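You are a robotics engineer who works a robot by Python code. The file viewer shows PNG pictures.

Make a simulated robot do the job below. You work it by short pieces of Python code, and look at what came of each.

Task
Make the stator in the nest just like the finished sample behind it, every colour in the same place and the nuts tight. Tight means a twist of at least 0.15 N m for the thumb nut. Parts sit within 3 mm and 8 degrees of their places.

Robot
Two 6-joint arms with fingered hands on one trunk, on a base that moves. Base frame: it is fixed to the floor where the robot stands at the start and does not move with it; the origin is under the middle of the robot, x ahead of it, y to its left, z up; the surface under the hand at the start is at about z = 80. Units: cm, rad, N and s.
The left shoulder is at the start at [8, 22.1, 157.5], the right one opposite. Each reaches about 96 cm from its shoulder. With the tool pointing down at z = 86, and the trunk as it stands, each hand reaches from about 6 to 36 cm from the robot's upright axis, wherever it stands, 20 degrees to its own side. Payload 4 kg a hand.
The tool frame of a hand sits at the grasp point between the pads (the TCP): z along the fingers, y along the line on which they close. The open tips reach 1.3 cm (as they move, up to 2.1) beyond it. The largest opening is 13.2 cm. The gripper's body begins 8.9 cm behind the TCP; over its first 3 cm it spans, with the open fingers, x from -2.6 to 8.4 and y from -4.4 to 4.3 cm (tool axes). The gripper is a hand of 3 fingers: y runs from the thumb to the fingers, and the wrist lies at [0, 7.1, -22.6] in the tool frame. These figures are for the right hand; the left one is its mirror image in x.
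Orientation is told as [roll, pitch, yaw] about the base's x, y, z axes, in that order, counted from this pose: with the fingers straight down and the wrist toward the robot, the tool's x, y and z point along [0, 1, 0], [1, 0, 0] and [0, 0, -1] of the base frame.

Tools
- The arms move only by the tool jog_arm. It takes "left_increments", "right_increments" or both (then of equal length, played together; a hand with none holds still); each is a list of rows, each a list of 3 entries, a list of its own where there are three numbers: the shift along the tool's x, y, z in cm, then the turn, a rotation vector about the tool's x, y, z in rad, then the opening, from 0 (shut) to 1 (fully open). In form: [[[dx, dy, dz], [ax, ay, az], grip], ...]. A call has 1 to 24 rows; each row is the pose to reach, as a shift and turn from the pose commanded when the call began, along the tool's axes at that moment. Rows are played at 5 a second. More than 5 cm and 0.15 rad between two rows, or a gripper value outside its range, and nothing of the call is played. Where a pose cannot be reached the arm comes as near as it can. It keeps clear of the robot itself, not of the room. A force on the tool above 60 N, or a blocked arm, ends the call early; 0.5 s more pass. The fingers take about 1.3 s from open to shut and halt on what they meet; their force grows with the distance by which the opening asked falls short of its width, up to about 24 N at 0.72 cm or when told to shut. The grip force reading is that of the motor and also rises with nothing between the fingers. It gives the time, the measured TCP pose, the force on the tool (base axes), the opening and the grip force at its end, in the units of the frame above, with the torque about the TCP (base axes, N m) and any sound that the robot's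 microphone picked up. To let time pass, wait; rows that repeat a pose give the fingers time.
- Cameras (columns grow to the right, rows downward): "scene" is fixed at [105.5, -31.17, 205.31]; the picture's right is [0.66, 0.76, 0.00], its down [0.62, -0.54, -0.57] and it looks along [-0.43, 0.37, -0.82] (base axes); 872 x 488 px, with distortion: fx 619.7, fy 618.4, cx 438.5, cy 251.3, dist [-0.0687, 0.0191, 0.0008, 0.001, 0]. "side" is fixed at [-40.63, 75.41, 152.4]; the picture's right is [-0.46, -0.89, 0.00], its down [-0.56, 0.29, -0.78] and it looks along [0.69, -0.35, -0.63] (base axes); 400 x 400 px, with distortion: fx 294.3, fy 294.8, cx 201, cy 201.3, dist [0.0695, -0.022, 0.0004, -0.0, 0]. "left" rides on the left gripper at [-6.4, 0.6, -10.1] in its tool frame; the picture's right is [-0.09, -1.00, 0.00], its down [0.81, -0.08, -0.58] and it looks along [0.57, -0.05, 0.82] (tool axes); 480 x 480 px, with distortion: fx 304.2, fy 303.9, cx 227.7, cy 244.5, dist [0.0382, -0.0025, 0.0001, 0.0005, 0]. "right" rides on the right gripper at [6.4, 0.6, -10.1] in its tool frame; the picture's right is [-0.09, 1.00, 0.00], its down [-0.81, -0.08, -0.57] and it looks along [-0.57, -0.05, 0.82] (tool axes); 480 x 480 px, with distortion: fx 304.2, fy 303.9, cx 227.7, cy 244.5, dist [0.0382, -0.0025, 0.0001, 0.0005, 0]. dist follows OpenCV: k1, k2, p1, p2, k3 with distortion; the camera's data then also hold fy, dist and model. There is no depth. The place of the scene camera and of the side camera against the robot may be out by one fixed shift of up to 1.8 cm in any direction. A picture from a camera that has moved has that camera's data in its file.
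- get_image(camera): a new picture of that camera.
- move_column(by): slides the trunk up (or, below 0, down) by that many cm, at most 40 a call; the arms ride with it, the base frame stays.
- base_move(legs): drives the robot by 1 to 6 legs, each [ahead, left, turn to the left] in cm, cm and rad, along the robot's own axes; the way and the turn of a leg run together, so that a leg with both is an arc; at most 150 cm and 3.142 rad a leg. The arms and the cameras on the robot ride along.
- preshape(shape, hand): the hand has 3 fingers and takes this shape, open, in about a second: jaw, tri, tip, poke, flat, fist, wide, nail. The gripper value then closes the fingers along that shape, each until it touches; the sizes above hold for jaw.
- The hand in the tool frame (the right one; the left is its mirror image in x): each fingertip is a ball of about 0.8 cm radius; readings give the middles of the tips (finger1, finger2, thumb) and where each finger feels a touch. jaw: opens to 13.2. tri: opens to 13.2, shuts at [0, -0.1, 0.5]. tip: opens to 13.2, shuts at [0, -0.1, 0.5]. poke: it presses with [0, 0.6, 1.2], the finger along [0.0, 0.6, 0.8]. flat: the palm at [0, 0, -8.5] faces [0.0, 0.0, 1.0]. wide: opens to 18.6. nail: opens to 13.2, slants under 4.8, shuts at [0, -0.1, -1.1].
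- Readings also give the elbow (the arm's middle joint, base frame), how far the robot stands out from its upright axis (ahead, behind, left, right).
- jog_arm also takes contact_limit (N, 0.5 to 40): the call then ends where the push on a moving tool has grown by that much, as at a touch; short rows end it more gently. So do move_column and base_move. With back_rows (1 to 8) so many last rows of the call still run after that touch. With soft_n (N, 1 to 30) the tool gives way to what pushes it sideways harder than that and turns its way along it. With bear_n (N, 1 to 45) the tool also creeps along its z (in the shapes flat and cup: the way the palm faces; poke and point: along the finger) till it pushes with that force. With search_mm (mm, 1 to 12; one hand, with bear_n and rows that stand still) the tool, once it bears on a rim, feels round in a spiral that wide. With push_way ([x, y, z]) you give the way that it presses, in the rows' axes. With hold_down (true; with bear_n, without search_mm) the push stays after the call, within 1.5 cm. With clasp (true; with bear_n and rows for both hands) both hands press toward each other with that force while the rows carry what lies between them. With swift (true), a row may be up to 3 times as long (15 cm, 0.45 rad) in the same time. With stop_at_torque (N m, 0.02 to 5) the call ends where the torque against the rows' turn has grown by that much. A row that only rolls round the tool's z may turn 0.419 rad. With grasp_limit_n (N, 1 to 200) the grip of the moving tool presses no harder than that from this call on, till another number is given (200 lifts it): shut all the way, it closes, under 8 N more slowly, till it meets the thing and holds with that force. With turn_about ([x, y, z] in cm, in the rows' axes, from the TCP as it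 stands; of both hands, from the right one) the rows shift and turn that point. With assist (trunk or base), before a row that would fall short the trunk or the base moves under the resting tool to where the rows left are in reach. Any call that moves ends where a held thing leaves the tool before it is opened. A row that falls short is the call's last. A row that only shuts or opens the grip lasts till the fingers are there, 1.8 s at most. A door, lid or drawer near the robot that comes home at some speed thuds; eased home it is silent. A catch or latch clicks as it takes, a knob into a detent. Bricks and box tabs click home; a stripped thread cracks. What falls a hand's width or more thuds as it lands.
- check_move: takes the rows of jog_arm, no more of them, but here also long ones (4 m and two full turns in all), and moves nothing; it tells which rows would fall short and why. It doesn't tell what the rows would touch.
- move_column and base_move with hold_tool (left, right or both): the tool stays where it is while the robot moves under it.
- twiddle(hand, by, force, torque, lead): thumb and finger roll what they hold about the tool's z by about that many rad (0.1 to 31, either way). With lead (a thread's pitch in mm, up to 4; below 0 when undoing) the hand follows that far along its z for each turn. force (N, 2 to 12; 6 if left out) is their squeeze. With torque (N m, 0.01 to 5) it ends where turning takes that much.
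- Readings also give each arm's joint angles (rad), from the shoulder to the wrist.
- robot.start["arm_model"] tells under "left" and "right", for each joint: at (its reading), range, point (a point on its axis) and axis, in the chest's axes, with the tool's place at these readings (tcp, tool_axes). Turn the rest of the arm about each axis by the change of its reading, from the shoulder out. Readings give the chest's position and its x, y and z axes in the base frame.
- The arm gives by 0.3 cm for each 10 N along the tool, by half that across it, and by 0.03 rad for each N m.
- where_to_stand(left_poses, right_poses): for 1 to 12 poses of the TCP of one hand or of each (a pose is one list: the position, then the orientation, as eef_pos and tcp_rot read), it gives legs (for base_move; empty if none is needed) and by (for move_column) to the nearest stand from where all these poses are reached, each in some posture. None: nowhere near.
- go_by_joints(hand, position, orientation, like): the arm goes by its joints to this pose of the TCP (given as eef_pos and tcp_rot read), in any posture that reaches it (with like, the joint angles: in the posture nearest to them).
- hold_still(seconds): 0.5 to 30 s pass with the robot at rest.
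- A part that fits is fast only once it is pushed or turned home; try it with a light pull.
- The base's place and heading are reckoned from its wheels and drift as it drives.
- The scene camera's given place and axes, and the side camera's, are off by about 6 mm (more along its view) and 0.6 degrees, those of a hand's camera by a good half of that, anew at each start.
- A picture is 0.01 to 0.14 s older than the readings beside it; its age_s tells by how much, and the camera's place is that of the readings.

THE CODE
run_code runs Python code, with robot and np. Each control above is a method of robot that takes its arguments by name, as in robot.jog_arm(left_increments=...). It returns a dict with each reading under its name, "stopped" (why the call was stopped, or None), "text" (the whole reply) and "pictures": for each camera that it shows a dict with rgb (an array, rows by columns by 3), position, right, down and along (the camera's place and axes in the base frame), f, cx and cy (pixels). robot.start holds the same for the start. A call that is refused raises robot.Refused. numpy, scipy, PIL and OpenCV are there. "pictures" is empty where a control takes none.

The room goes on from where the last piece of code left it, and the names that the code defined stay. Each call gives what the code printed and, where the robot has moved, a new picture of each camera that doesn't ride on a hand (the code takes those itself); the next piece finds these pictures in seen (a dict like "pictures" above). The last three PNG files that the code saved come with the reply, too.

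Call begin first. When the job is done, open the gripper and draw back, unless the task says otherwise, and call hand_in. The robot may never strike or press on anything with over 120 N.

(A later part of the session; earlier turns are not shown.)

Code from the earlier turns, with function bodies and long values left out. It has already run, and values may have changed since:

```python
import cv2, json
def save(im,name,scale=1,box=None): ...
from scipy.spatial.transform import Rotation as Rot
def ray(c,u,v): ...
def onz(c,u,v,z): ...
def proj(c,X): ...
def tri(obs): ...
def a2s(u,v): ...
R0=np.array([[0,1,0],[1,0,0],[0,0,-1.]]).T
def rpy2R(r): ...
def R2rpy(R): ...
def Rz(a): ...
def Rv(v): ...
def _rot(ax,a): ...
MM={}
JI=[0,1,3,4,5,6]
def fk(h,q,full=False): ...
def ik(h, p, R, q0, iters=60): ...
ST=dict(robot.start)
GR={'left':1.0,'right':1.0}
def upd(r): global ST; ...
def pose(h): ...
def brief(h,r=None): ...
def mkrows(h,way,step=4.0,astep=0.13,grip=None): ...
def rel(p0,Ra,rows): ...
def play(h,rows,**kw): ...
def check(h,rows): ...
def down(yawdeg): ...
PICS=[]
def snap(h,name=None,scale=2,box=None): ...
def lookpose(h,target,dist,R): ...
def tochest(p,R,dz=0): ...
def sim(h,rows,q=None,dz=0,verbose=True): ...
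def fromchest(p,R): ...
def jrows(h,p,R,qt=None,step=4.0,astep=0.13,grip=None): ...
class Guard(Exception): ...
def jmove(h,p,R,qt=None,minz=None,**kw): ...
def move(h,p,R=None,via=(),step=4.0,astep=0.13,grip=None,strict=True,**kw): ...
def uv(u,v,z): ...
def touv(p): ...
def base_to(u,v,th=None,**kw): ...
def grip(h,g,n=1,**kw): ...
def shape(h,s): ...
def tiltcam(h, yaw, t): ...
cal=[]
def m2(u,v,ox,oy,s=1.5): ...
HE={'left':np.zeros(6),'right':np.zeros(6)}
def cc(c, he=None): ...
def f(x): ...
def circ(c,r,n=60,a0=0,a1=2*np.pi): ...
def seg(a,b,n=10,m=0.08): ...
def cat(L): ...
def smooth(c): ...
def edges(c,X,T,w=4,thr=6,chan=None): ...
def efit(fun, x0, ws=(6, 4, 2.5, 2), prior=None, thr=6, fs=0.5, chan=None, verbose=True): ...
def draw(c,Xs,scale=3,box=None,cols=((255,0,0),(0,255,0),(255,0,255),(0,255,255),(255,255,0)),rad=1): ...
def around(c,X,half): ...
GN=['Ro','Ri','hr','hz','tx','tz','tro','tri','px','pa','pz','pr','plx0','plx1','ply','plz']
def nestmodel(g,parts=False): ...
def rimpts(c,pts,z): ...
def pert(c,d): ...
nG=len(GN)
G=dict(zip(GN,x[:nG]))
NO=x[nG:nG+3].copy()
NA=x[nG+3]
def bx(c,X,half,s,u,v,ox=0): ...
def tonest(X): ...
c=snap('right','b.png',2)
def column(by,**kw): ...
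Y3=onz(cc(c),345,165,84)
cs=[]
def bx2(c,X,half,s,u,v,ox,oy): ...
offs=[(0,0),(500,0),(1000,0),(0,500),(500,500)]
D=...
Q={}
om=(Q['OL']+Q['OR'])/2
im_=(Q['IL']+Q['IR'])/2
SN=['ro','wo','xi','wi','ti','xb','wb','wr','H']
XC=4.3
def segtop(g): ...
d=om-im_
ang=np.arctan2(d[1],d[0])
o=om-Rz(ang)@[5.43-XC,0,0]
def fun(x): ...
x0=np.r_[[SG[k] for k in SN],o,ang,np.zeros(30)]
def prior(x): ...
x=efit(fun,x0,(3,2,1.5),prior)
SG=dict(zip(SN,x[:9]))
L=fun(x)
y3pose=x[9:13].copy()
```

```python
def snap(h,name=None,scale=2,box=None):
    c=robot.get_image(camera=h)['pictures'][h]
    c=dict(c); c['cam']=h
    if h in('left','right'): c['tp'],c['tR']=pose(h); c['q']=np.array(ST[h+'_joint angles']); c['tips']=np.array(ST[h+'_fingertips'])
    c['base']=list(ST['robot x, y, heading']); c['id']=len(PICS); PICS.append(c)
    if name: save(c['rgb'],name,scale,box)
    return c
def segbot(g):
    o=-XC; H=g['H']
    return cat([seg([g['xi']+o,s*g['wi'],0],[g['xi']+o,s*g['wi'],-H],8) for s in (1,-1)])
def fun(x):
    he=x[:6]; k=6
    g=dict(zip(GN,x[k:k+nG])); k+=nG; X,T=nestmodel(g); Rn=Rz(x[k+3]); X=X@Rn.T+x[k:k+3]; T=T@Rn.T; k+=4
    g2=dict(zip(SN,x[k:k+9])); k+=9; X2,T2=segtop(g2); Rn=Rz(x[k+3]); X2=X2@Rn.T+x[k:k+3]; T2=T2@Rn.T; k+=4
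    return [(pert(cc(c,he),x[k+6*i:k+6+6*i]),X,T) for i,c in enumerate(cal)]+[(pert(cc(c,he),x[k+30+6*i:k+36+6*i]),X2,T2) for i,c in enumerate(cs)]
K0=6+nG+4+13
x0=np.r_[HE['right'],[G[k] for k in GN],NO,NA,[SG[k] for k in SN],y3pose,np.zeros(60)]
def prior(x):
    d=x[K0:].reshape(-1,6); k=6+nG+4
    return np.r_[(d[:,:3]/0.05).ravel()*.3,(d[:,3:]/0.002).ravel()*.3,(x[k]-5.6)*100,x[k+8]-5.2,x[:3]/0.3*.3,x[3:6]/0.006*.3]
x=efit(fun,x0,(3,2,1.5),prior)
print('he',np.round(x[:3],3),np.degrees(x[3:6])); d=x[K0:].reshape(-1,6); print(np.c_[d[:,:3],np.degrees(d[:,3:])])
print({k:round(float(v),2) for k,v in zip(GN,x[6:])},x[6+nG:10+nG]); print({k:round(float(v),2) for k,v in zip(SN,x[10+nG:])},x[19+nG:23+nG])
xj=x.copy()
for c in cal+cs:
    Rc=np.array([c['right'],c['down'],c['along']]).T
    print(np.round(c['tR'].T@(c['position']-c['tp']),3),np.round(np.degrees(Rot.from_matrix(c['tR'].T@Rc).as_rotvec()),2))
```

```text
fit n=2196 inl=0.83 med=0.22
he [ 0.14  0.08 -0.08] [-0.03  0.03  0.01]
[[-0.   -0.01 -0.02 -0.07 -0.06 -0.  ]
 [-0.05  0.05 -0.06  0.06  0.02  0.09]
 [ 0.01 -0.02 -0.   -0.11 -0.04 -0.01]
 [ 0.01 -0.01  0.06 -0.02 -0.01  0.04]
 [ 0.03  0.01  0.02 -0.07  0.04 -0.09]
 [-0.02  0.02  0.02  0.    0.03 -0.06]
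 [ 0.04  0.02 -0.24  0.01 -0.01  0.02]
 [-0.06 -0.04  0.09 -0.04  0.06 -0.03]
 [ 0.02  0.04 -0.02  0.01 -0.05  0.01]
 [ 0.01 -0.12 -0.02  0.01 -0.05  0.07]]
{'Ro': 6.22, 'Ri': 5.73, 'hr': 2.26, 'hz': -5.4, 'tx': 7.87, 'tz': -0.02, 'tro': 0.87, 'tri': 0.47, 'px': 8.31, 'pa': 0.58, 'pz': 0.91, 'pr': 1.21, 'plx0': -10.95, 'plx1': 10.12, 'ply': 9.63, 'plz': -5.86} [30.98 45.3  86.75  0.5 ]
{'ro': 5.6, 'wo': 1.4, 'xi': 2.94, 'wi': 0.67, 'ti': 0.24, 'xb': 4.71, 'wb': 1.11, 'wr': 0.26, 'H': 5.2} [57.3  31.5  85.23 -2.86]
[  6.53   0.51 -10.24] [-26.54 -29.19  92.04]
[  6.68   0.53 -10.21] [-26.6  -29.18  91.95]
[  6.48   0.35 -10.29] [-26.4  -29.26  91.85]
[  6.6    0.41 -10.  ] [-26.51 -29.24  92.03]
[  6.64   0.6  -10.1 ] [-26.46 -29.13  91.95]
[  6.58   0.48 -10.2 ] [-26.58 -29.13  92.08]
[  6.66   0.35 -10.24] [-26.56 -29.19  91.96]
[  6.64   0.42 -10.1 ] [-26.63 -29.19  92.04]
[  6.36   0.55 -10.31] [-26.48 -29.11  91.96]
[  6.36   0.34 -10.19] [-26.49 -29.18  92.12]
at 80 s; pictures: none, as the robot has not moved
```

```python
HE['right']=xj[:6].copy()
G=dict(zip(GN,xj[6:6+nG])); NO=xj[6+nG:9+nG].copy(); NA=xj[9+nG]
SG=dict(zip(SN,xj[10+nG:19+nG])); TABLE=80.03
def camR(c): return Rot.from_matrix(np.array([c['right'],c['down'],c['along']]).T).as_matrix()
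def mount(h):
    L=[cc(c) for c in PICS if c['cam']==h]
    return np.mean([c['tR'].T@(c['position']-c['tp']) for c in L],0), Rot.from_matrix([c['tR'].T@camR(c) for c in L]).mean().as_matrix()
TC={'right':mount('right'),'left':mount('left')}; print(TC['right'][0],TC['left'][0])
def hand_of(c): return c['cam'].strip('*')
def toolpose(c):
    # tool pose implied by the (corrected) camera pose
    p,R=TC[hand_of(c)]; Rt=camR(c)@R.T; return np.array(c['position'])-Rt@p,Rt
def toolcam(c):
    # the same picture, with the camera placed in the tool frame
    p,R=TC[hand_of(c)]; d=dict(c); d['position']=p; d['right'],d['down'],d['along']=R.T; return d
def rect(c,o,R=np.eye(3),half=4,res=0.04):
    n=int(2*half/res); a=(np.arange(n)-n/2+.5)*res; xx,yy=np.meshgrid(a,-a)
    X=np.stack([xx,yy,0*xx],-1).reshape(-1,3)@R.T+o
    p=proj(c,X).reshape(n,n,2).astype(np.float32)
    return cv2.remap(c['rgb'],p[...,0],p[...,1],cv2.INTER_CUBIC)
HUE=dict(Y=(24,7),G=(68,16),B=(112,9))
def cmask(im,col):
    hsv=cv2.cvtColor(im,cv2.COLOR_RGB2HSV).astype(float); h0,w=HUE[col]
    return (np.clip(1.5-np.abs(hsv[...,0]-h0)/w,0,1)*np.clip((hsv[...,1]-(115 if col=='B' else 70))/30,0,1)*np.clip((hsv[...,2]-45)/30,0,1)).astype(np.float32)
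def segpoly(g):
    a=np.arcsin(g['wo']/g['ro']); t=np.linspace(-a,a,9)
    h=[[g['xb'],g['wb']],[g['xb'],g['wr']],[g['xi']+g['ti'],g['wr']],[g['xi']+g['ti'],g['wi']],[g['xi'],g['wi']]]
    return np.array([[g['ro']*np.cos(k),g['ro']*np.sin(k)] for k in t]+h+[[p[0],-p[1]] for p in h[::-1]])-[XC,0]
def findseg(c,guess,col,half=4.5,yaws=range(0,360,5),ztop=None,verbose=False):
    res=0.05; o=np.array([guess[0],guess[1],TABLE+5.2 if ztop is None else ztop]); im=rect(c,o,half=half,res=res); M=cmask(im,col)
    M=M*np.clip(im.max(2).astype(np.float32)/max(1,np.percentile(im.max(2)[M>0.5],80) if (M>0.5).any() else 1),0,1)
    cand=[];n=84
    for yw in yaws:
        pl=segpoly(SG)@Rz(np.radians(yw))[:2,:2].T; px=np.c_[pl[:,0]/res+n/2-.5,-pl[:,1]/res+n/2-.5]
        T=np.zeros((n,n),np.uint8); cv2.fillPoly(T,[np.round(px*8).astype(np.int32)],1,shift=3)
        D=cv2.dilate(T,np.ones((9,9),np.uint8))-T; T=T.astype(np.float32)/T.sum()-0.7*D.astype(np.float32)/D.sum()
        r=cv2.matchTemplate(M,T,cv2.TM_CCORR); _,mx,_,ml=cv2.minMaxLoc(r); N=M.shape[0]
        cand.append((mx,o[0]+(ml[0]+n/2-N/2)*res,o[1]-(ml[1]+n/2-N/2)*res,np.radians(yw)))
    sc,x_,y_,a=max(cand); X,T=segtop(SG)
    def fun(x): Rn=Rz(x[2]); return [(c,X@Rn.T+[x[0],x[1],o[2]],T@Rn.T)]
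    x=efit(fun,[x_,y_,a],(2.5,1.5),verbose=verbose)
    return np.array([x[0],x[1],o[2]]),x[2],sc
def segpts(p,a): return segtop(SG)[0]@Rz(a).T+p
ims=[]
for c in cs:
    c=cc(c); p,a,sc=findseg(c,[56,30],'Y'); print(p,np.degrees(a),sc); ims.append(draw(c,segpts(p,a),3,around(c,p,50)))
save(np.hstack(ims),'a.png')
```

```text
[  6.51   0.6  -10.35] [ -6.43   0.69 -10.1 ]
Traceback (most recent call last):
  File "code27", line 47, in <module>
    c=cc(c); p,a,sc=findseg(c,[56,30],'Y'); print(p,np.degrees(a),sc); ims.append(draw(c,segpts(p,a),3,around(c,p,50)))
                    ~~~~~~~^^^^^^^^^^^^^^^
  File "code27", line 38, in findseg
    r=cv2.matchTemplate(M,T,cv2.TM_CCORR); _,mx,_,ml=cv2.minMaxLoc(r); N=M.shape[0]
cv2.error: OpenCV(4.12.0) /io/opencv/modules/imgproc/src/templmatch.cpp:1168: error: (-215:Assertion failed) (depth == CV_8U || depth == CV_32F) && type == _templ.type() && _img.dims() <= 2 in function 'matchTemplate'
at 80 s; pictures: none, as the robot has not moved
```

```python
if not hasattr(cv2,'_mt'):
    cv2._mt=cv2.matchTemplate
    cv2.matchTemplate=lambda a,b,m: cv2._mt(a.astype(np.float32),b.astype(np.float32),m)
ims=[]
for c in cs:
    c=cc(c); p,a,sc=findseg(c,[56,30],'Y'); print(p,np.degrees(a),sc); ims.append(draw(c,segpts(p,a),3,around(c,p,50)))
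save(np.hstack(ims),'a.png')
```

```text
[57.33 31.49 85.23] 196.1752274937392 0.7600253820419312
[57.24 31.49 85.23] 195.71495408511518 0.8661620616912842
[57.43 31.55 85.23] 196.0642684004098 0.7824083566665649
[57.26 31.47 85.23] 195.6867009552266 0.7833237648010254
[57.26 31.64 85.23] 195.27332762431777 0.7613835334777832
at 80 s; pictures: a.png
```

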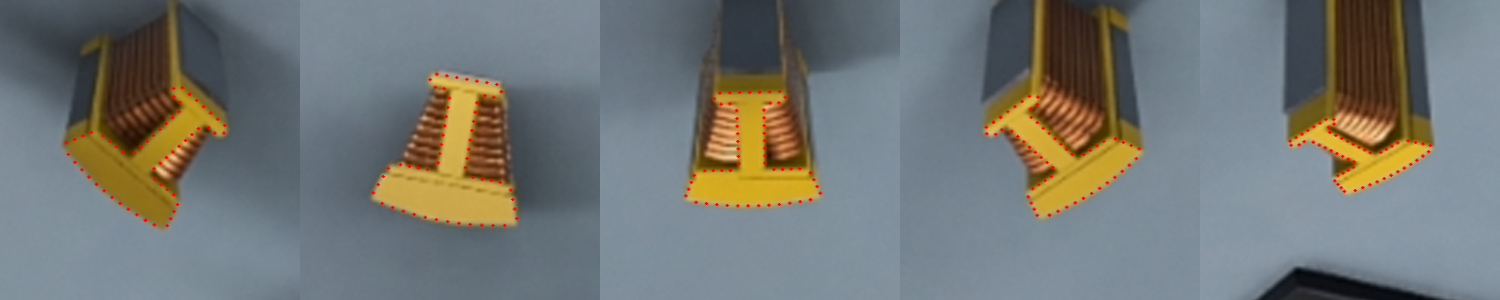

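```python
SEG=dict(y1=(28.94,69.66),y2=(39.02,83.88),y3=(56.2,29.6),y4=(74.89,44.13),b1=(73.7,58.8),b2=(84.21,37.28),b3=(76.88,26.81),b4=(47.01,-13.37),g1=(70.01,23.26),g2=(57.47,3.86),g3=(52.92,-5.66),g4=(68.74,-1.74))
SEG={k:dict(p=np.array([v[0]+1.1,v[1]+1.9,85.23]),a=None) for k,v in SEG.items()}
def survey(c,names,half=4.5):
    ims=[]
    for n in names:
        p,a,sc=findseg(c,SEG[n]['p'],n[0].upper(),half); print(n,p,touv(p)[:2],round(np.degrees(a)),round(sc,2))
        if sc>0.5: SEG[n]=dict(p=p,a=a)
        ims.append(draw(c,segpts(p,a),3,around(c,p,40),rad=0.8))
    return ims
move('right',[60,26,98],tiltcam('right',-110,20))
R=tiltcam('right',-110,25); p=lookpose('right',[77,35,84],30,R); print(p); e,_=sim('right',mkrows('right',[(p,R)]))
if e>0.1: raise Guard('x')
move('right',p,R); c=cc(snap('right','b.png',1.5)); ims=survey(c,['y4','b2','b3','g1']); cfar=c
R=tiltcam('right',-120,25); p=lookpose('right',[59,0,84],28,R); print(p); e,_=sim('right',mkrows('right',[(p,R)]))
if e>0.1: raise Guard('x')
move('right',p,R); c=cc(snap('right','c.png',1.5)); ims2=survey(c,['g2','g3','g4','b4']); cnear=c
save(np.vstack([np.hstack(ims),np.hstack(ims2)]),'a.png')
```

```text
[ 80.05  32.93 101.66]
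maxerr 0.01 at 4/6 qend [-0.06  0.83  0.    0.68  0.22 -0.73  2.2 ] q6 min -1.06
y4 [75.88 46.32 85.23] [88.75  5.12] 32 0.81
b2 [85.3  39.25 85.23] [93.73 -5.55] 356 0.75
b3 [78.38 28.76 85.23] [ 82.69 -11.54] 170 0.71
g1 [71.48 25.09 85.23] [ 74.87 -11.53] 154 0.8
[61.4  -2.31 99.7 ]
maxerr 0.01 at 1/10 qend [ 0.48 -0.04  0.    1.95  0.43 -1.22  1.93] q6 min -1.22
g2 [58.43  6.43 85.23] [ 54.57 -21.85] 315 0.76
g3 [54.58 -3.87 85.23] [ 46.32 -29.12] 122 0.8
g4 [70.06  0.41 85.23] [ 61.99 -32.64] 351 0.79
b4 [ 50.55 -10.01  85.23] [ 39.87 -32.64] 183 0.25
at 86 s; pictures: scene, side, b.png, c.png, a.png
```

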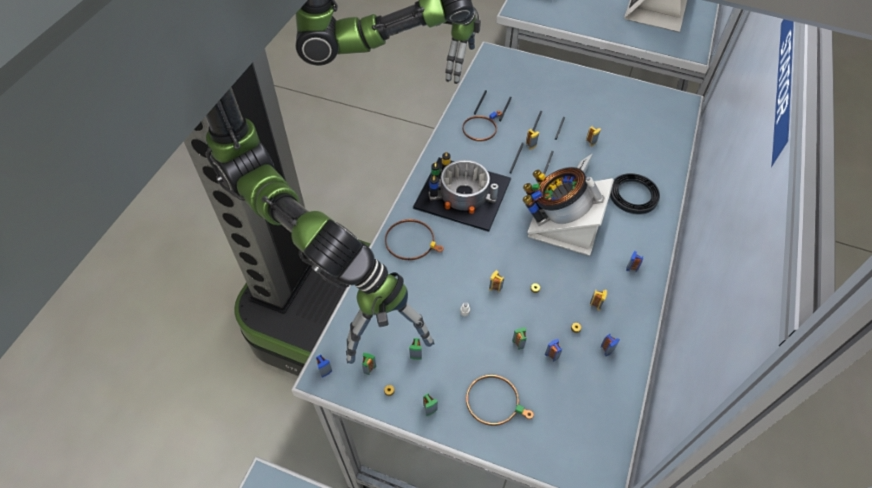

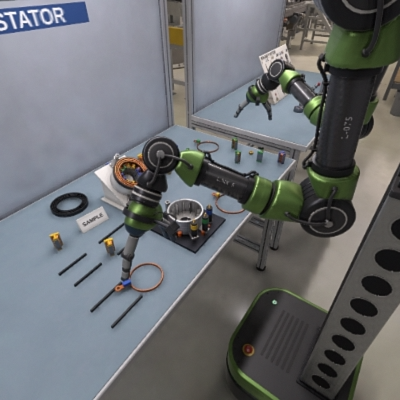

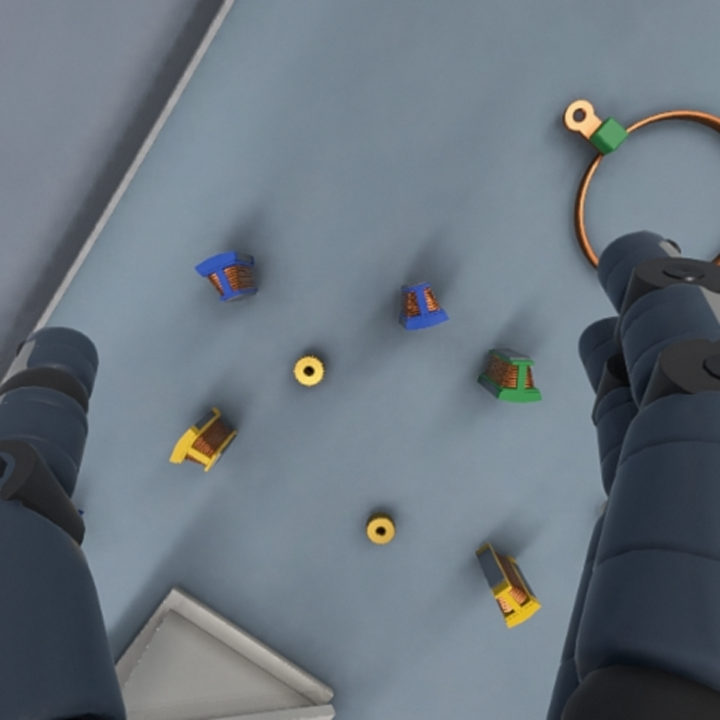

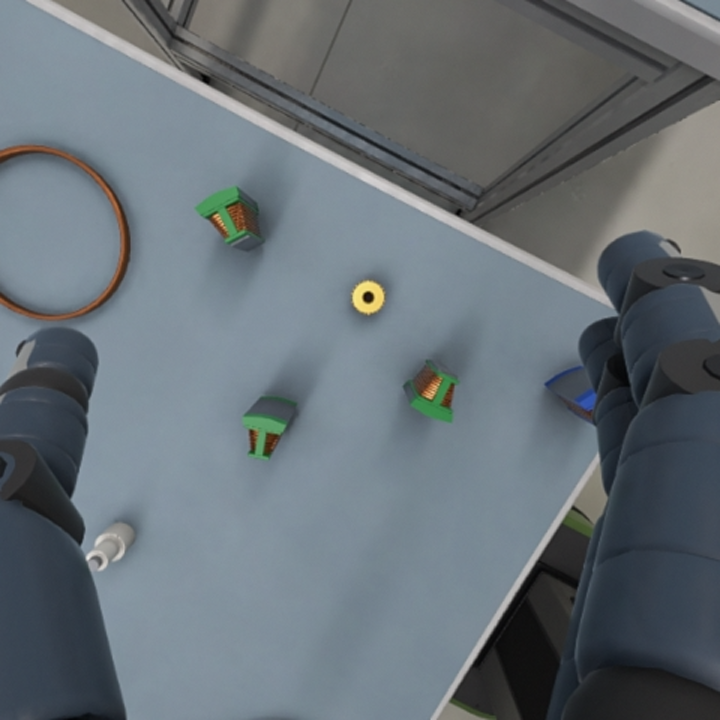

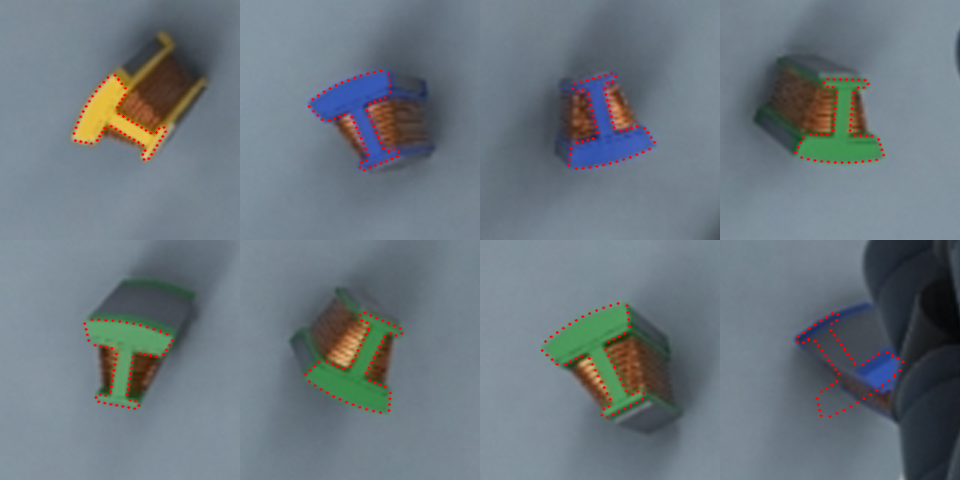

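```python
def solve(h,p,R,br,dz=0,cp=None):
    pc,Rc=tochest(p,R,dz) if cp is None else cp
    best=None
    for q0 in ([0,.4,0,1.3,.6*br,-1.4,1.5*br],[0,.4,0,1.3,.2*br,-1.1,2.6*br],[0,.4,0,1.3,.5*br,-1.8,.6*br]):
        q0=np.array(q0,float); sh=MM[h]['pt'][0]; al=np.arctan2(pc[1]-sh[1],pc[0]-sh[0]); q0[0]=al if h=='left' else -al
        q,e=ik(h,pc,Rc,q0,50)
        if e<0.05 and q[5]<0 and abs(q[4])<1.6: return q
    return None
def margin(h,q):
    if q is None: return -1
    r=MM[h]['rng']; m=np.minimum(q-r[:,0],r[:,1]-q); m[3]=min(m[3],q[3]-0.3); m[1]=min(m[1],q[1]+0.45)
    return m[JI].min()
def qrows(h,qs,pend=None,step=4.0,astep=0.13,grip=None):
    q0=np.array(ST[h+'_joint angles']); g=GR[h] if grip is None else grip
    pm,Rm=pose(h); pa,Ra=fromchest(*fk(h,q0)); d0=pm-pa; r0=Rot.from_matrix(Rm@Ra.T).as_rotvec()
    Q=[q0]
    for q in qs: Q+=list(np.linspace(Q[-1],q,201)[1:])
    N=len(Q)-1; path=[]
    for i,q in enumerate(Q):
        s=i/N; a,B=fromchest(*fk(h,q)); path.append((a+d0*(1-s),Rv(r0*(1-s))@B))
    if pend is not None: path[-1]=pend
    rows=[];last=path[0]
    for i in range(1,N+1):
        nx=path[min(i+1,N)]
        if i==N or np.linalg.norm(nx[0]-last[0])>step or np.linalg.norm(Rot.from_matrix(last[1].T@nx[1]).as_rotvec())>astep:
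            rows.append((path[i][0],path[i][1],g)); last=path[i]
    return rows
SAMPLE_BOX=(62,85,14,37,99)   # u0,u1,v0,v1,ztop
def floor_at(p):
    u,v,_=touv(p); z=TABLE+5.4
    if 36<u<60 and 15<v<36: z=89.5
    if SAMPLE_BOX[0]<u<SAMPLE_BOX[1] and SAMPLE_BOX[2]<v<SAMPLE_BOX[3]: z=SAMPLE_BOX[4]
    if u>99: z=200
    return z
def clearance(h,rows,held=0):
    m=1e9; s=1 if h=='right' else -1
    for p,R,g in rows:
        w=g*6.6+1.6
        pts=[[2,w,1.3],[-2,w,1.3],[0,-w,1.3],[0,w+2,-4],[0,-w-2,-4],[8.5*s,0,-8.5],[-3*s,0,-9]]+([[1.4,1.3,held],[-1.4,1.3,held],[0,-1.3,held]] if held else [])
        for q in np.array(pts)@R.T+p: m=min(m,q[2]-floor_at(q))
    return m
def goto(h,p,R,br=None,held=0,minclear=1.0,dry=False):
    q0=np.array(ST[h+'_joint angles']); p=np.array(p,float)
    qt=solve(h,p,R,np.sign(q0[6]) if br is None else br)
    if qt is None and br is None: qt=solve(h,p,R,-np.sign(q0[6]))
    if qt is None: raise Guard('no ik')
    rows=None
    if np.sign(qt[6])==np.sign(q0[6]):
        r_=mkrows(h,[(p,R)]); e,qs=sim(h,r_,verbose=False)
        if e<0.05 and np.abs(qs[-1]-qt).max()<0.1 and qs[:,5].min()>-1.97 and clearance(h,r_,held)>minclear: rows=r_
    if rows is None:
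        for lift in (0,0.1,0.2,0.3,0.4):
            qm=(q0+qt)/2; qm[3]+=lift
            if np.sign(qt[6])!=np.sign(q0[6]): qm[5]=-1.9
            rows=qrows(h,[qm,qt],(p,R))
            if clearance(h,rows,held)>minclear: break
    cl=clearance(h,rows,held)
    if dry: print('rows',len(rows),'clear %.1f'%cl,'qt',qt); return rows
    if cl<minclear: raise Guard('clearance %.1f'%cl)
    r=play(h,rows); pe,Re=pose(h); e=np.linalg.norm(pe-p); ea=np.linalg.norm(Rot.from_matrix(Re.T@R).as_rotvec())
    if (e>0.6 or ea>0.03): raise Guard('SHORT %.2f %.3f %s %s'%(e,ea,r['stopped'],[l for l in r['text'].split('\n') if 'reach' in l]))
    return r
def play(h,rows,**kw):
    p0,Ra=pose(h)
    while rows:
        ch,rows=rows[:22],rows[22:]
        r=upd(robot.jog_arm(**{h+'_increments':rel(p0,Ra,ch)},**kw))
        GR[h]=ch[-1][2]
        if r['stopped']: print('STOP:',r['stopped']); break
        if 'out of reach' in r['text']: break
        p0,Ra=ch[-1][0],ch[-1][1]
    return r
SEG['y3']=dict(p=y3pose[:3].copy(),a=y3pose[3])
s=SEG['y3']; R=Rz(s['a'])@R0
rows=goto('right',s['p']+[0,0,7],R,br=-1,dry=True); print([np.round(r_[0]) for r_ in rows[::4]]); print(check('right',rows)['text'])
```

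```text
rows 45 clear 2.8 qt [-0.26  0.32  0.    1.33 -0.34 -1.03 -2.59]
[array([ 62.,  -2., 100.]), array([64., -1., 99.]), array([65.,  2., 99.]), array([65.,  7., 98.]), array([63., 12., 96.]), array([59., 16., 95.]), array([58., 21., 94.]), array([57., 26., 94.]), array([56., 29., 94.]), array([55., 30., 93.]), array([56., 31., 92.]), array([57., 31., 92.])]
right hand would fall short: row 15, 16, 17, 18, 19, 20, 21, 22, 23, 24 (row 15: joint 6 at its end (1 is at the shoulder); short by 1.1 cm and 2.601 rad; another posture of the arm reaches the last pose; with assist the robot looks for a place from which the rows are in reach)
right fingertips at the last pose, as now bent (base frame): [[50.5, 28.7, 91.6], [49.9, 31.0, 91.6], [64.5, 33.9, 91.7]]
at 86 s; pictures: scene, side
```

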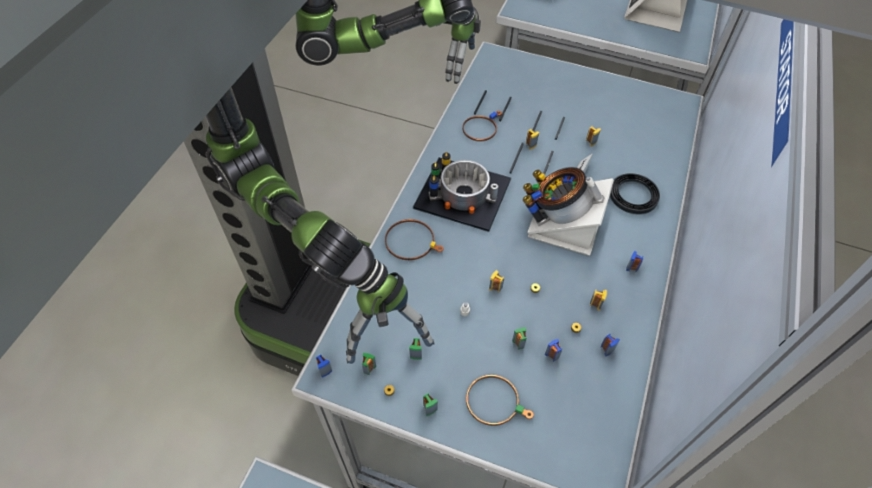

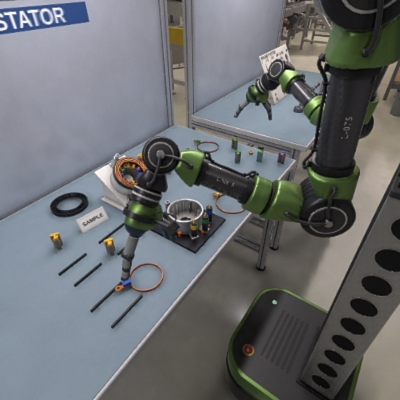

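```python
goto('right',s['p']+[0,0,7],R,br=-1); brief('right')
move('right',s['p']+[0,0,3.5],R,grip=0.4); upd(robot.hold_still(seconds=0.5))
c=cc(snap('right')); p,a,sc=findseg(c,s['p'],'Y'); tp,tR=toolpose(c); print(p,np.degrees(a),sc,'in tool',tR.T@(p-tp),np.degrees(R2rpy(tR)))
tips=np.array(ST['right_fingertips']); print(tips)
save(draw(c,[segpts(p,a),tips@tR.T+tp],3,(90,90,390,390)),'a.png')
```

```text
right pos [57.33 31.91 92.13] rot [   0.1   -0.5 -164.3] F [0.7, 0.4, 0.8] M [-0.01, 0.01, 0.0] w 13.16 gf 0.1 q [-0.26  0.32  0.    1.33 -0.34 -1.04 -2.59] stopped None
[57.51 31.47 85.23] 195.56787908982713 0.8337064981460571 in tool [ 0.27 -0.26  3.57] [  -0.14    0.12 -164.22]
[[ 1.23  4.09  0.52]
 [-1.2   4.12  0.53]
 [-0.03 -4.14  0.38]]
at 98 s; pictures: scene, side, a.png
```

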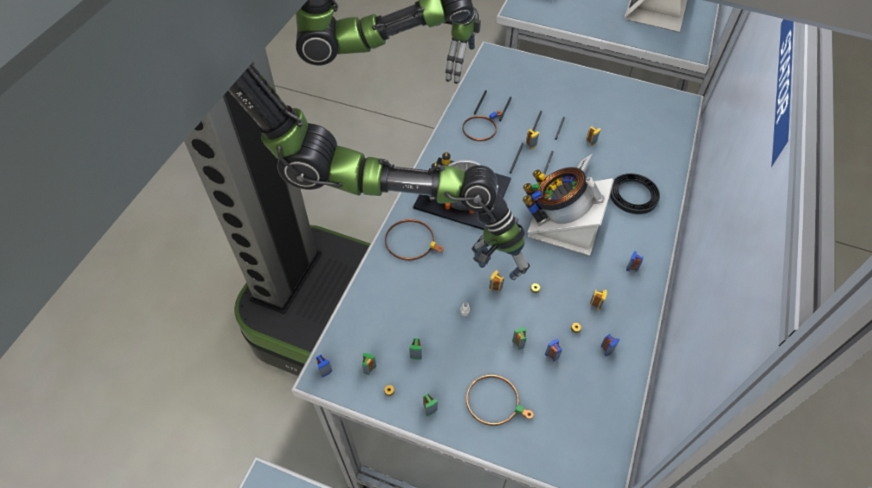

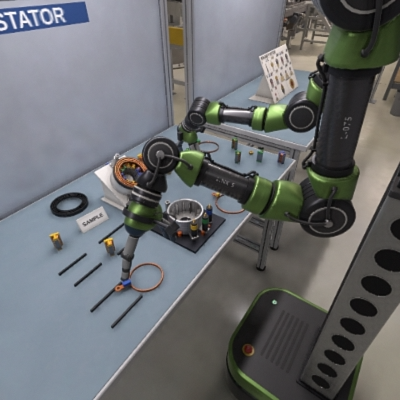

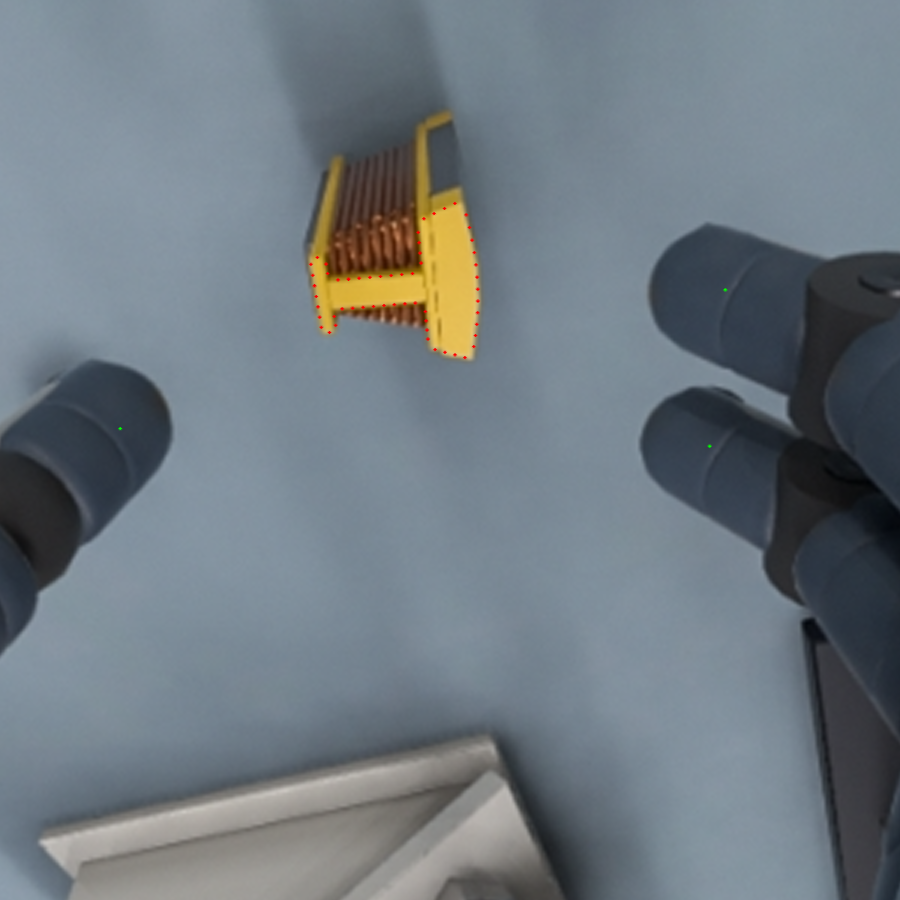

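```python
def ballarc(c,ctr,r,dirv,span=1.0,n=12):
    v=ctr-c['position']; D=np.linalg.norm(v); v/=D
    e1=np.array(dirv,float); e1-=v*(e1@v); e1/=np.linalg.norm(e1); e2=np.cross(v,e1)
    a=np.linspace(-span,span,n)[:,None]; rr=r*np.sqrt(1-r*r/D/D); o=ctr-v*r*r/D
    return o+rr*(np.cos(a)*e1+np.sin(a)*e2),-np.sin(a)*e1+np.cos(a)*e2
def tipfit(h,cl):
    def fun(x):
        L=[]
        for c in cl:
            t=toolcam(c); t['position']=t['position']+x[:3]; tp=c['tips'].copy(); tp[:,0]=[1.2,-1.2,0] if h=='right' else [-1.2,1.2,0]
            L.append((t,*cat([ballarc(t,tp[i],x[3],[0,-np.sign(tp[i,1]),0.1],1.0) for i in range(3)])))
        return L
    x=efit(fun,[0,0.1,0,0.8],(4,2.5,2),prior=lambda x:np.array([(x[3]-0.8)/0.02]),thr=3); print(np.round(x,3)); return x,fun(x)
tl=[c]
for g in (0.33,0.27,0.33):
    grip('right',g,2); tl.append(cc(snap('right'))); print(ST['right_grip_width'],ST['right_fingertips'])
x,L=tipfit('right',tl)
save(draw(L[2][0],L[2][1],4,(130,120,370,290)),'a.png')
```

```text
4.31 [[1.2, 3.04, 0.59], [-1.25, 2.96, 0.58], [-0.02, -3.03, 0.38]]
3.58 [[1.23, 2.67, 0.46], [-1.16, 2.57, 0.43], [0.01, -2.63, 0.38]]
4.33 [[1.25, 2.95, 0.53], [-1.22, 2.97, 0.54], [0.01, -3.12, 0.38]]
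fit n=131 inl=0.70 med=0.37
[ 0.04  0.13 -0.11  0.78]
at 100 s; pictures: scene, side, a.png
```

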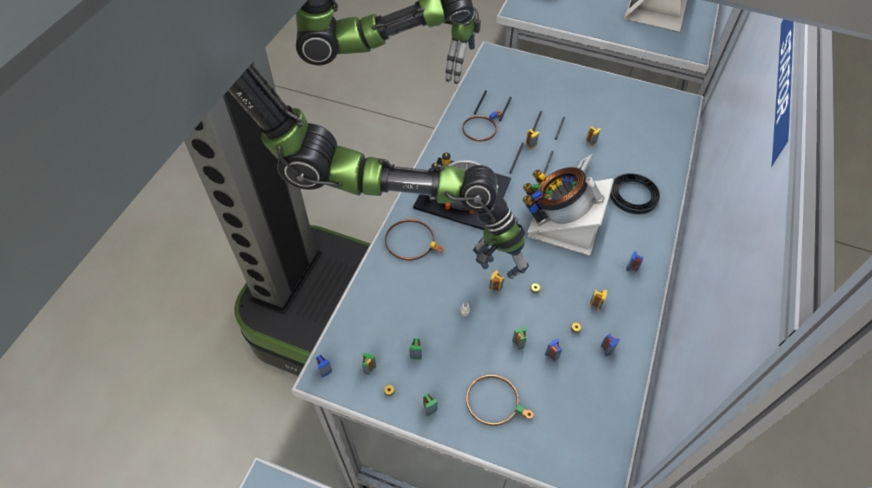

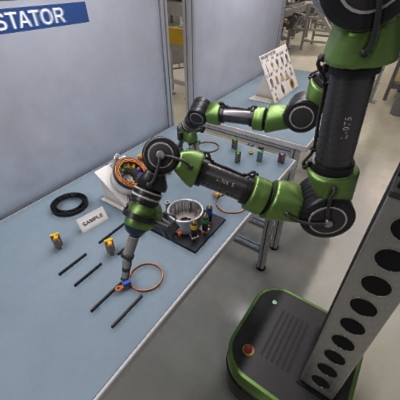

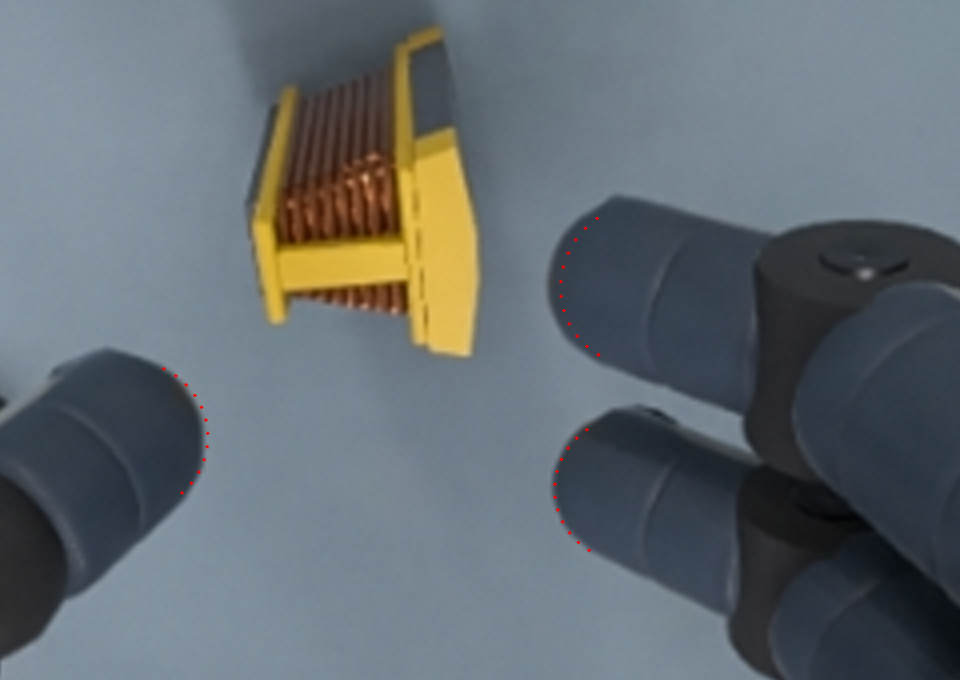

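```python
TC['right']=(TC['right'][0]+[-0.03,0.124,-0.01],TC['right'][1])
def nudge(h,d=(0,0,0),rv=(0,0,0),world=True,step=1.5,astep=0.1,g=None,hold=1,**kw):
    _,R=pose(h); d=np.array(d,float); rv=np.array(rv,float)
    if world: d=R.T@d; rv=R.T@rv
    g=GR[h] if g is None else g
    n=int(max(1,np.ceil(max(np.linalg.norm(d)/step,np.linalg.norm(rv)/astep)))); 
    if n>24-hold: raise Guard('too many rows')
    rows=[[(d*i/n).tolist(),(rv*i/n).tolist(),float(g)] for i in list(range(1,n+1))+[n]*hold]
    r=upd(robot.jog_arm(**{h+'_increments':rows},**kw)); GR[h]=g
    if r['stopped']: print('STOP:',r['stopped'])
    if 'out of reach' in r['text']: raise Guard([l for l in r['text'].split('\n') if 'reach' in l][0])
    return r
def extra():
    return [l for l in ST['text'].split('\n') if not any(l.startswith(k) for k in ('t:','left_eef','right_eef','left_tcp','right_tcp','left_wrist','right_wrist','left_mom','right_mom','left_grip','right_grip','left_shape','right_shape','left_fingertips','right_fingertips','left_joint','right_joint','left_elbow','right_elbow','trunk','robot x','stands','chest','left joints','right joints'))]
def rotto(tR,R): return Rot.from_matrix(R@tR.T).as_rotvec()
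GOFF=np.array([0,0.1,-0.25])
h='right'
c=cc(snap(h)); p,a,sc=findseg(c,s['p'],'Y'); tp,tR=toolpose(c); R=Rz(a)@R0
d=p-R@GOFF-tp; print(d,np.degrees(rotto(tR,R)))
nudge(h,d+[0,0,2.0],rotto(tR,R),g=0.33)
c=cc(snap(h)); p,a,sc=findseg(c,s['p'],'Y'); tp,tR=toolpose(c); R=Rz(a)@R0
d=p-R@GOFF-tp; print(d,np.degrees(rotto(tR,R)))
nudge(h,d,rotto(tR,R),contact_limit=4)
c=cc(snap(h)); p,a,sc=findseg(c,s['p'],'Y'); tp,tR=toolpose(c); print(tR.T@(p-tp),np.degrees(a),np.degrees(R2rpy(tR)),extra())
save(draw(c,[segpts(p,a)],4,(130,100,370,300)),'a.png')
```

```text
[ 0.3  -0.17 -3.84] [-0.16  0.08 -0.24]
[-0.01 -0.06 -1.92] [-0.02 -0.04 -0.38]
[-0.07  0.16 -0.17] 195.61262180023888 [  -0.1    -0.   -164.62] []
at 102 s; pictures: scene, side, a.png
```

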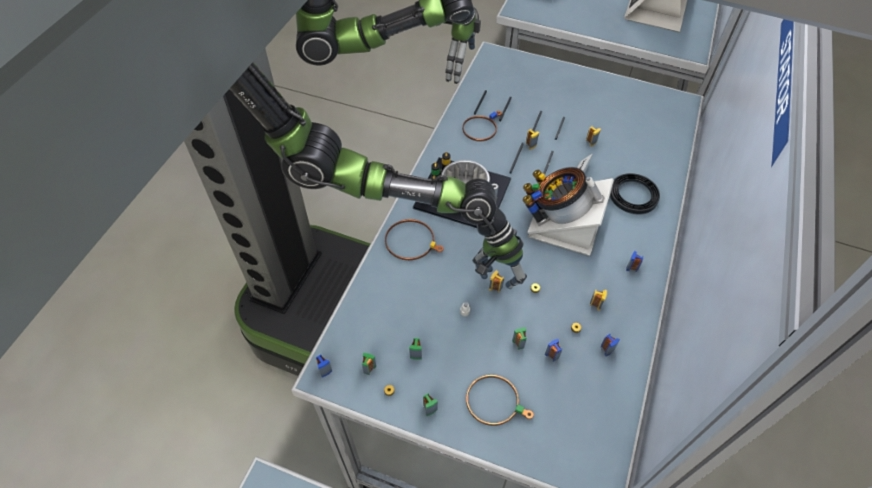

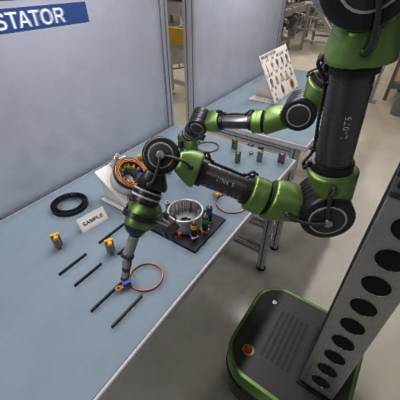

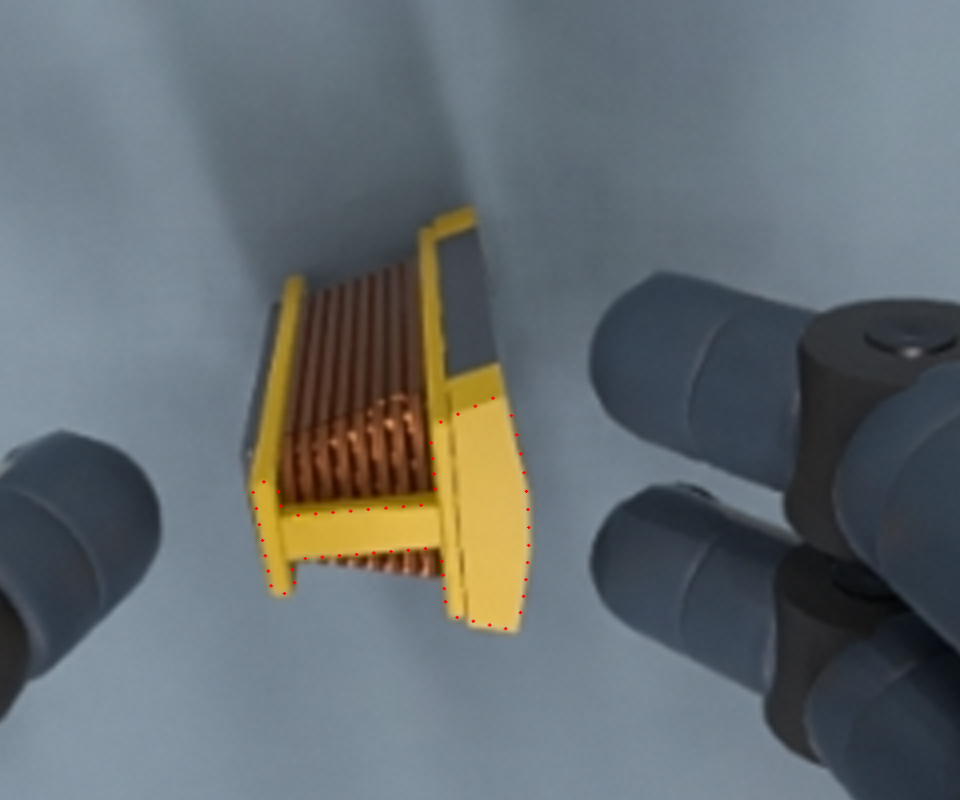

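```python
cpre=c; ppre,apre=p,a
SS=dict(H=5.2,z1=0.6,z2=4.6,xs=4.95,ws=1.26)
def segside(g,q,s):
    o=-XC; xo=np.sqrt(g['ro']**2-g['wo']**2); H=q['H']
    L=[seg([xo+o,s*g['wo'],0],[xo+o,s*g['wo'],-H],14,0.04)]
    for z in (q['z1'],q['z2'],H): L.append(seg([xo+o,s*g['wo'],-z],[q['xs']+o,s*q['ws'],-z],4,0.2))
    L.append(seg([g['xb']+o,s*g['wb'],-0.9],[g['xb']+o,s*g['wb'],-H],10))
    L.append(seg([g['xi']+g['ti']+o,s*g['wi'],-0.9],[g['xi']+g['ti']+o,s*g['wi'],-H],10))
    L.append(seg([g['xi']+g['ti']+o,s*g['wi'],-H],[g['xi']+o,s*g['wi'],-H],2,0.35))
    return cat(L)
def segfull(h): return cat([segtop(SG),segside(SG,SS,1 if h=='right' else -1)])
def segfit6(c,p,R,h,tiltsig=0.05,verbose=True,ws=(4,2.5,1.5)):
    X,T=segfull(h)
    def fun(x): Rr=Rv(x[3:])@R; return [(c,X@Rr.T+p+x[:3],T@Rr.T)]
    x=efit(fun,np.zeros(6),ws,prior=lambda x:np.r_[x[3:]/tiltsig*0.3,x[:3]/0.5*0.3],verbose=verbose)
    return p+x[:3],Rv(x[3:])@R
RS=R0.T@np.eye(3)   # segment axes in the tool frame for an ideal grasp
def seg_in_tool(c,h,p0=GOFF,R=None,**kw):
    return segfit6(toolcam(c),np.array(p0),RS if R is None else R,h,**kw)
def dev(R): return np.degrees(Rot.from_matrix(R@RS.T).as_rotvec())
pt,Rt=seg_in_tool(cpre,h); print('before',pt,dev(Rt))
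im0=draw(toolcam(cpre),segfull(h)[0]@Rt.T+pt,4,(160,130,340,280))
grip(h,0.0,1,grasp_limit_n=10); brief(h); print(ST['right_fingertips'],extra())
nudge(h,[0,0,3]); brief(h); print(ST['right_fingertips'],extra())
c=cc(snap(h)); pt,Rt=seg_in_tool(c,h); print('held',pt,dev(Rt))
save(np.hstack([im0,draw(toolcam(c),segfull(h)[0]@Rt.T+pt,4,(160,130,340,280))]),'a.png')
```

```text
fit n=109 inl=0.92 med=0.25
before [ 0.02  0.16 -0.3 ] [ 0.24 -0.04 -0.04]
right pos [57.48 31.32 85.02] rot [  -0.1    0.  -164.7] F [0.0, 0.0, 0.0] M [0.0, -0.01, -0.02] w 2.32 gf 10.1 q [-0.25  0.34  0.    1.1  -0.4  -0.83 -2.49] stopped None
[[1.18, 1.88, 0.47], [-1.1, 1.9, 0.52], [-0.03, -1.93, 0.35]] ['left_mean force: [0.08, 0.17, -0.14]', 'right_mean force: [-0.07, -0.3, 0.21]', 'right_touch: [[1.09, 1.31, 0.42], [-1.13, 1.25, 0.49], [0.0, -1.22, 0.28]]']
right pos [57.67 31.25 88.06] rot [  -0.2    0.  -164.7] F [-0.5, 0.3, -1.9] M [-0.01, 0.01, -0.01] w 2.41 gf 9.7 q [-0.25  0.31  0.    1.22 -0.37 -0.92 -2.54] stopped None
[[1.18, 1.88, 0.47], [-1.1, 1.9, 0.52], [-0.03, -1.93, 0.35]] ['right_touch: [[1.11, 1.25, 0.49], [-1.09, 1.26, 0.51], [-0.01, -1.29, 0.29]]']
fit n=106 inl=0.90 med=0.22
held [ 0.04  0.14 -0.42] [ 1.79 -0.19  0.31]
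at 105 s; pictures: scene, side, a.png
```

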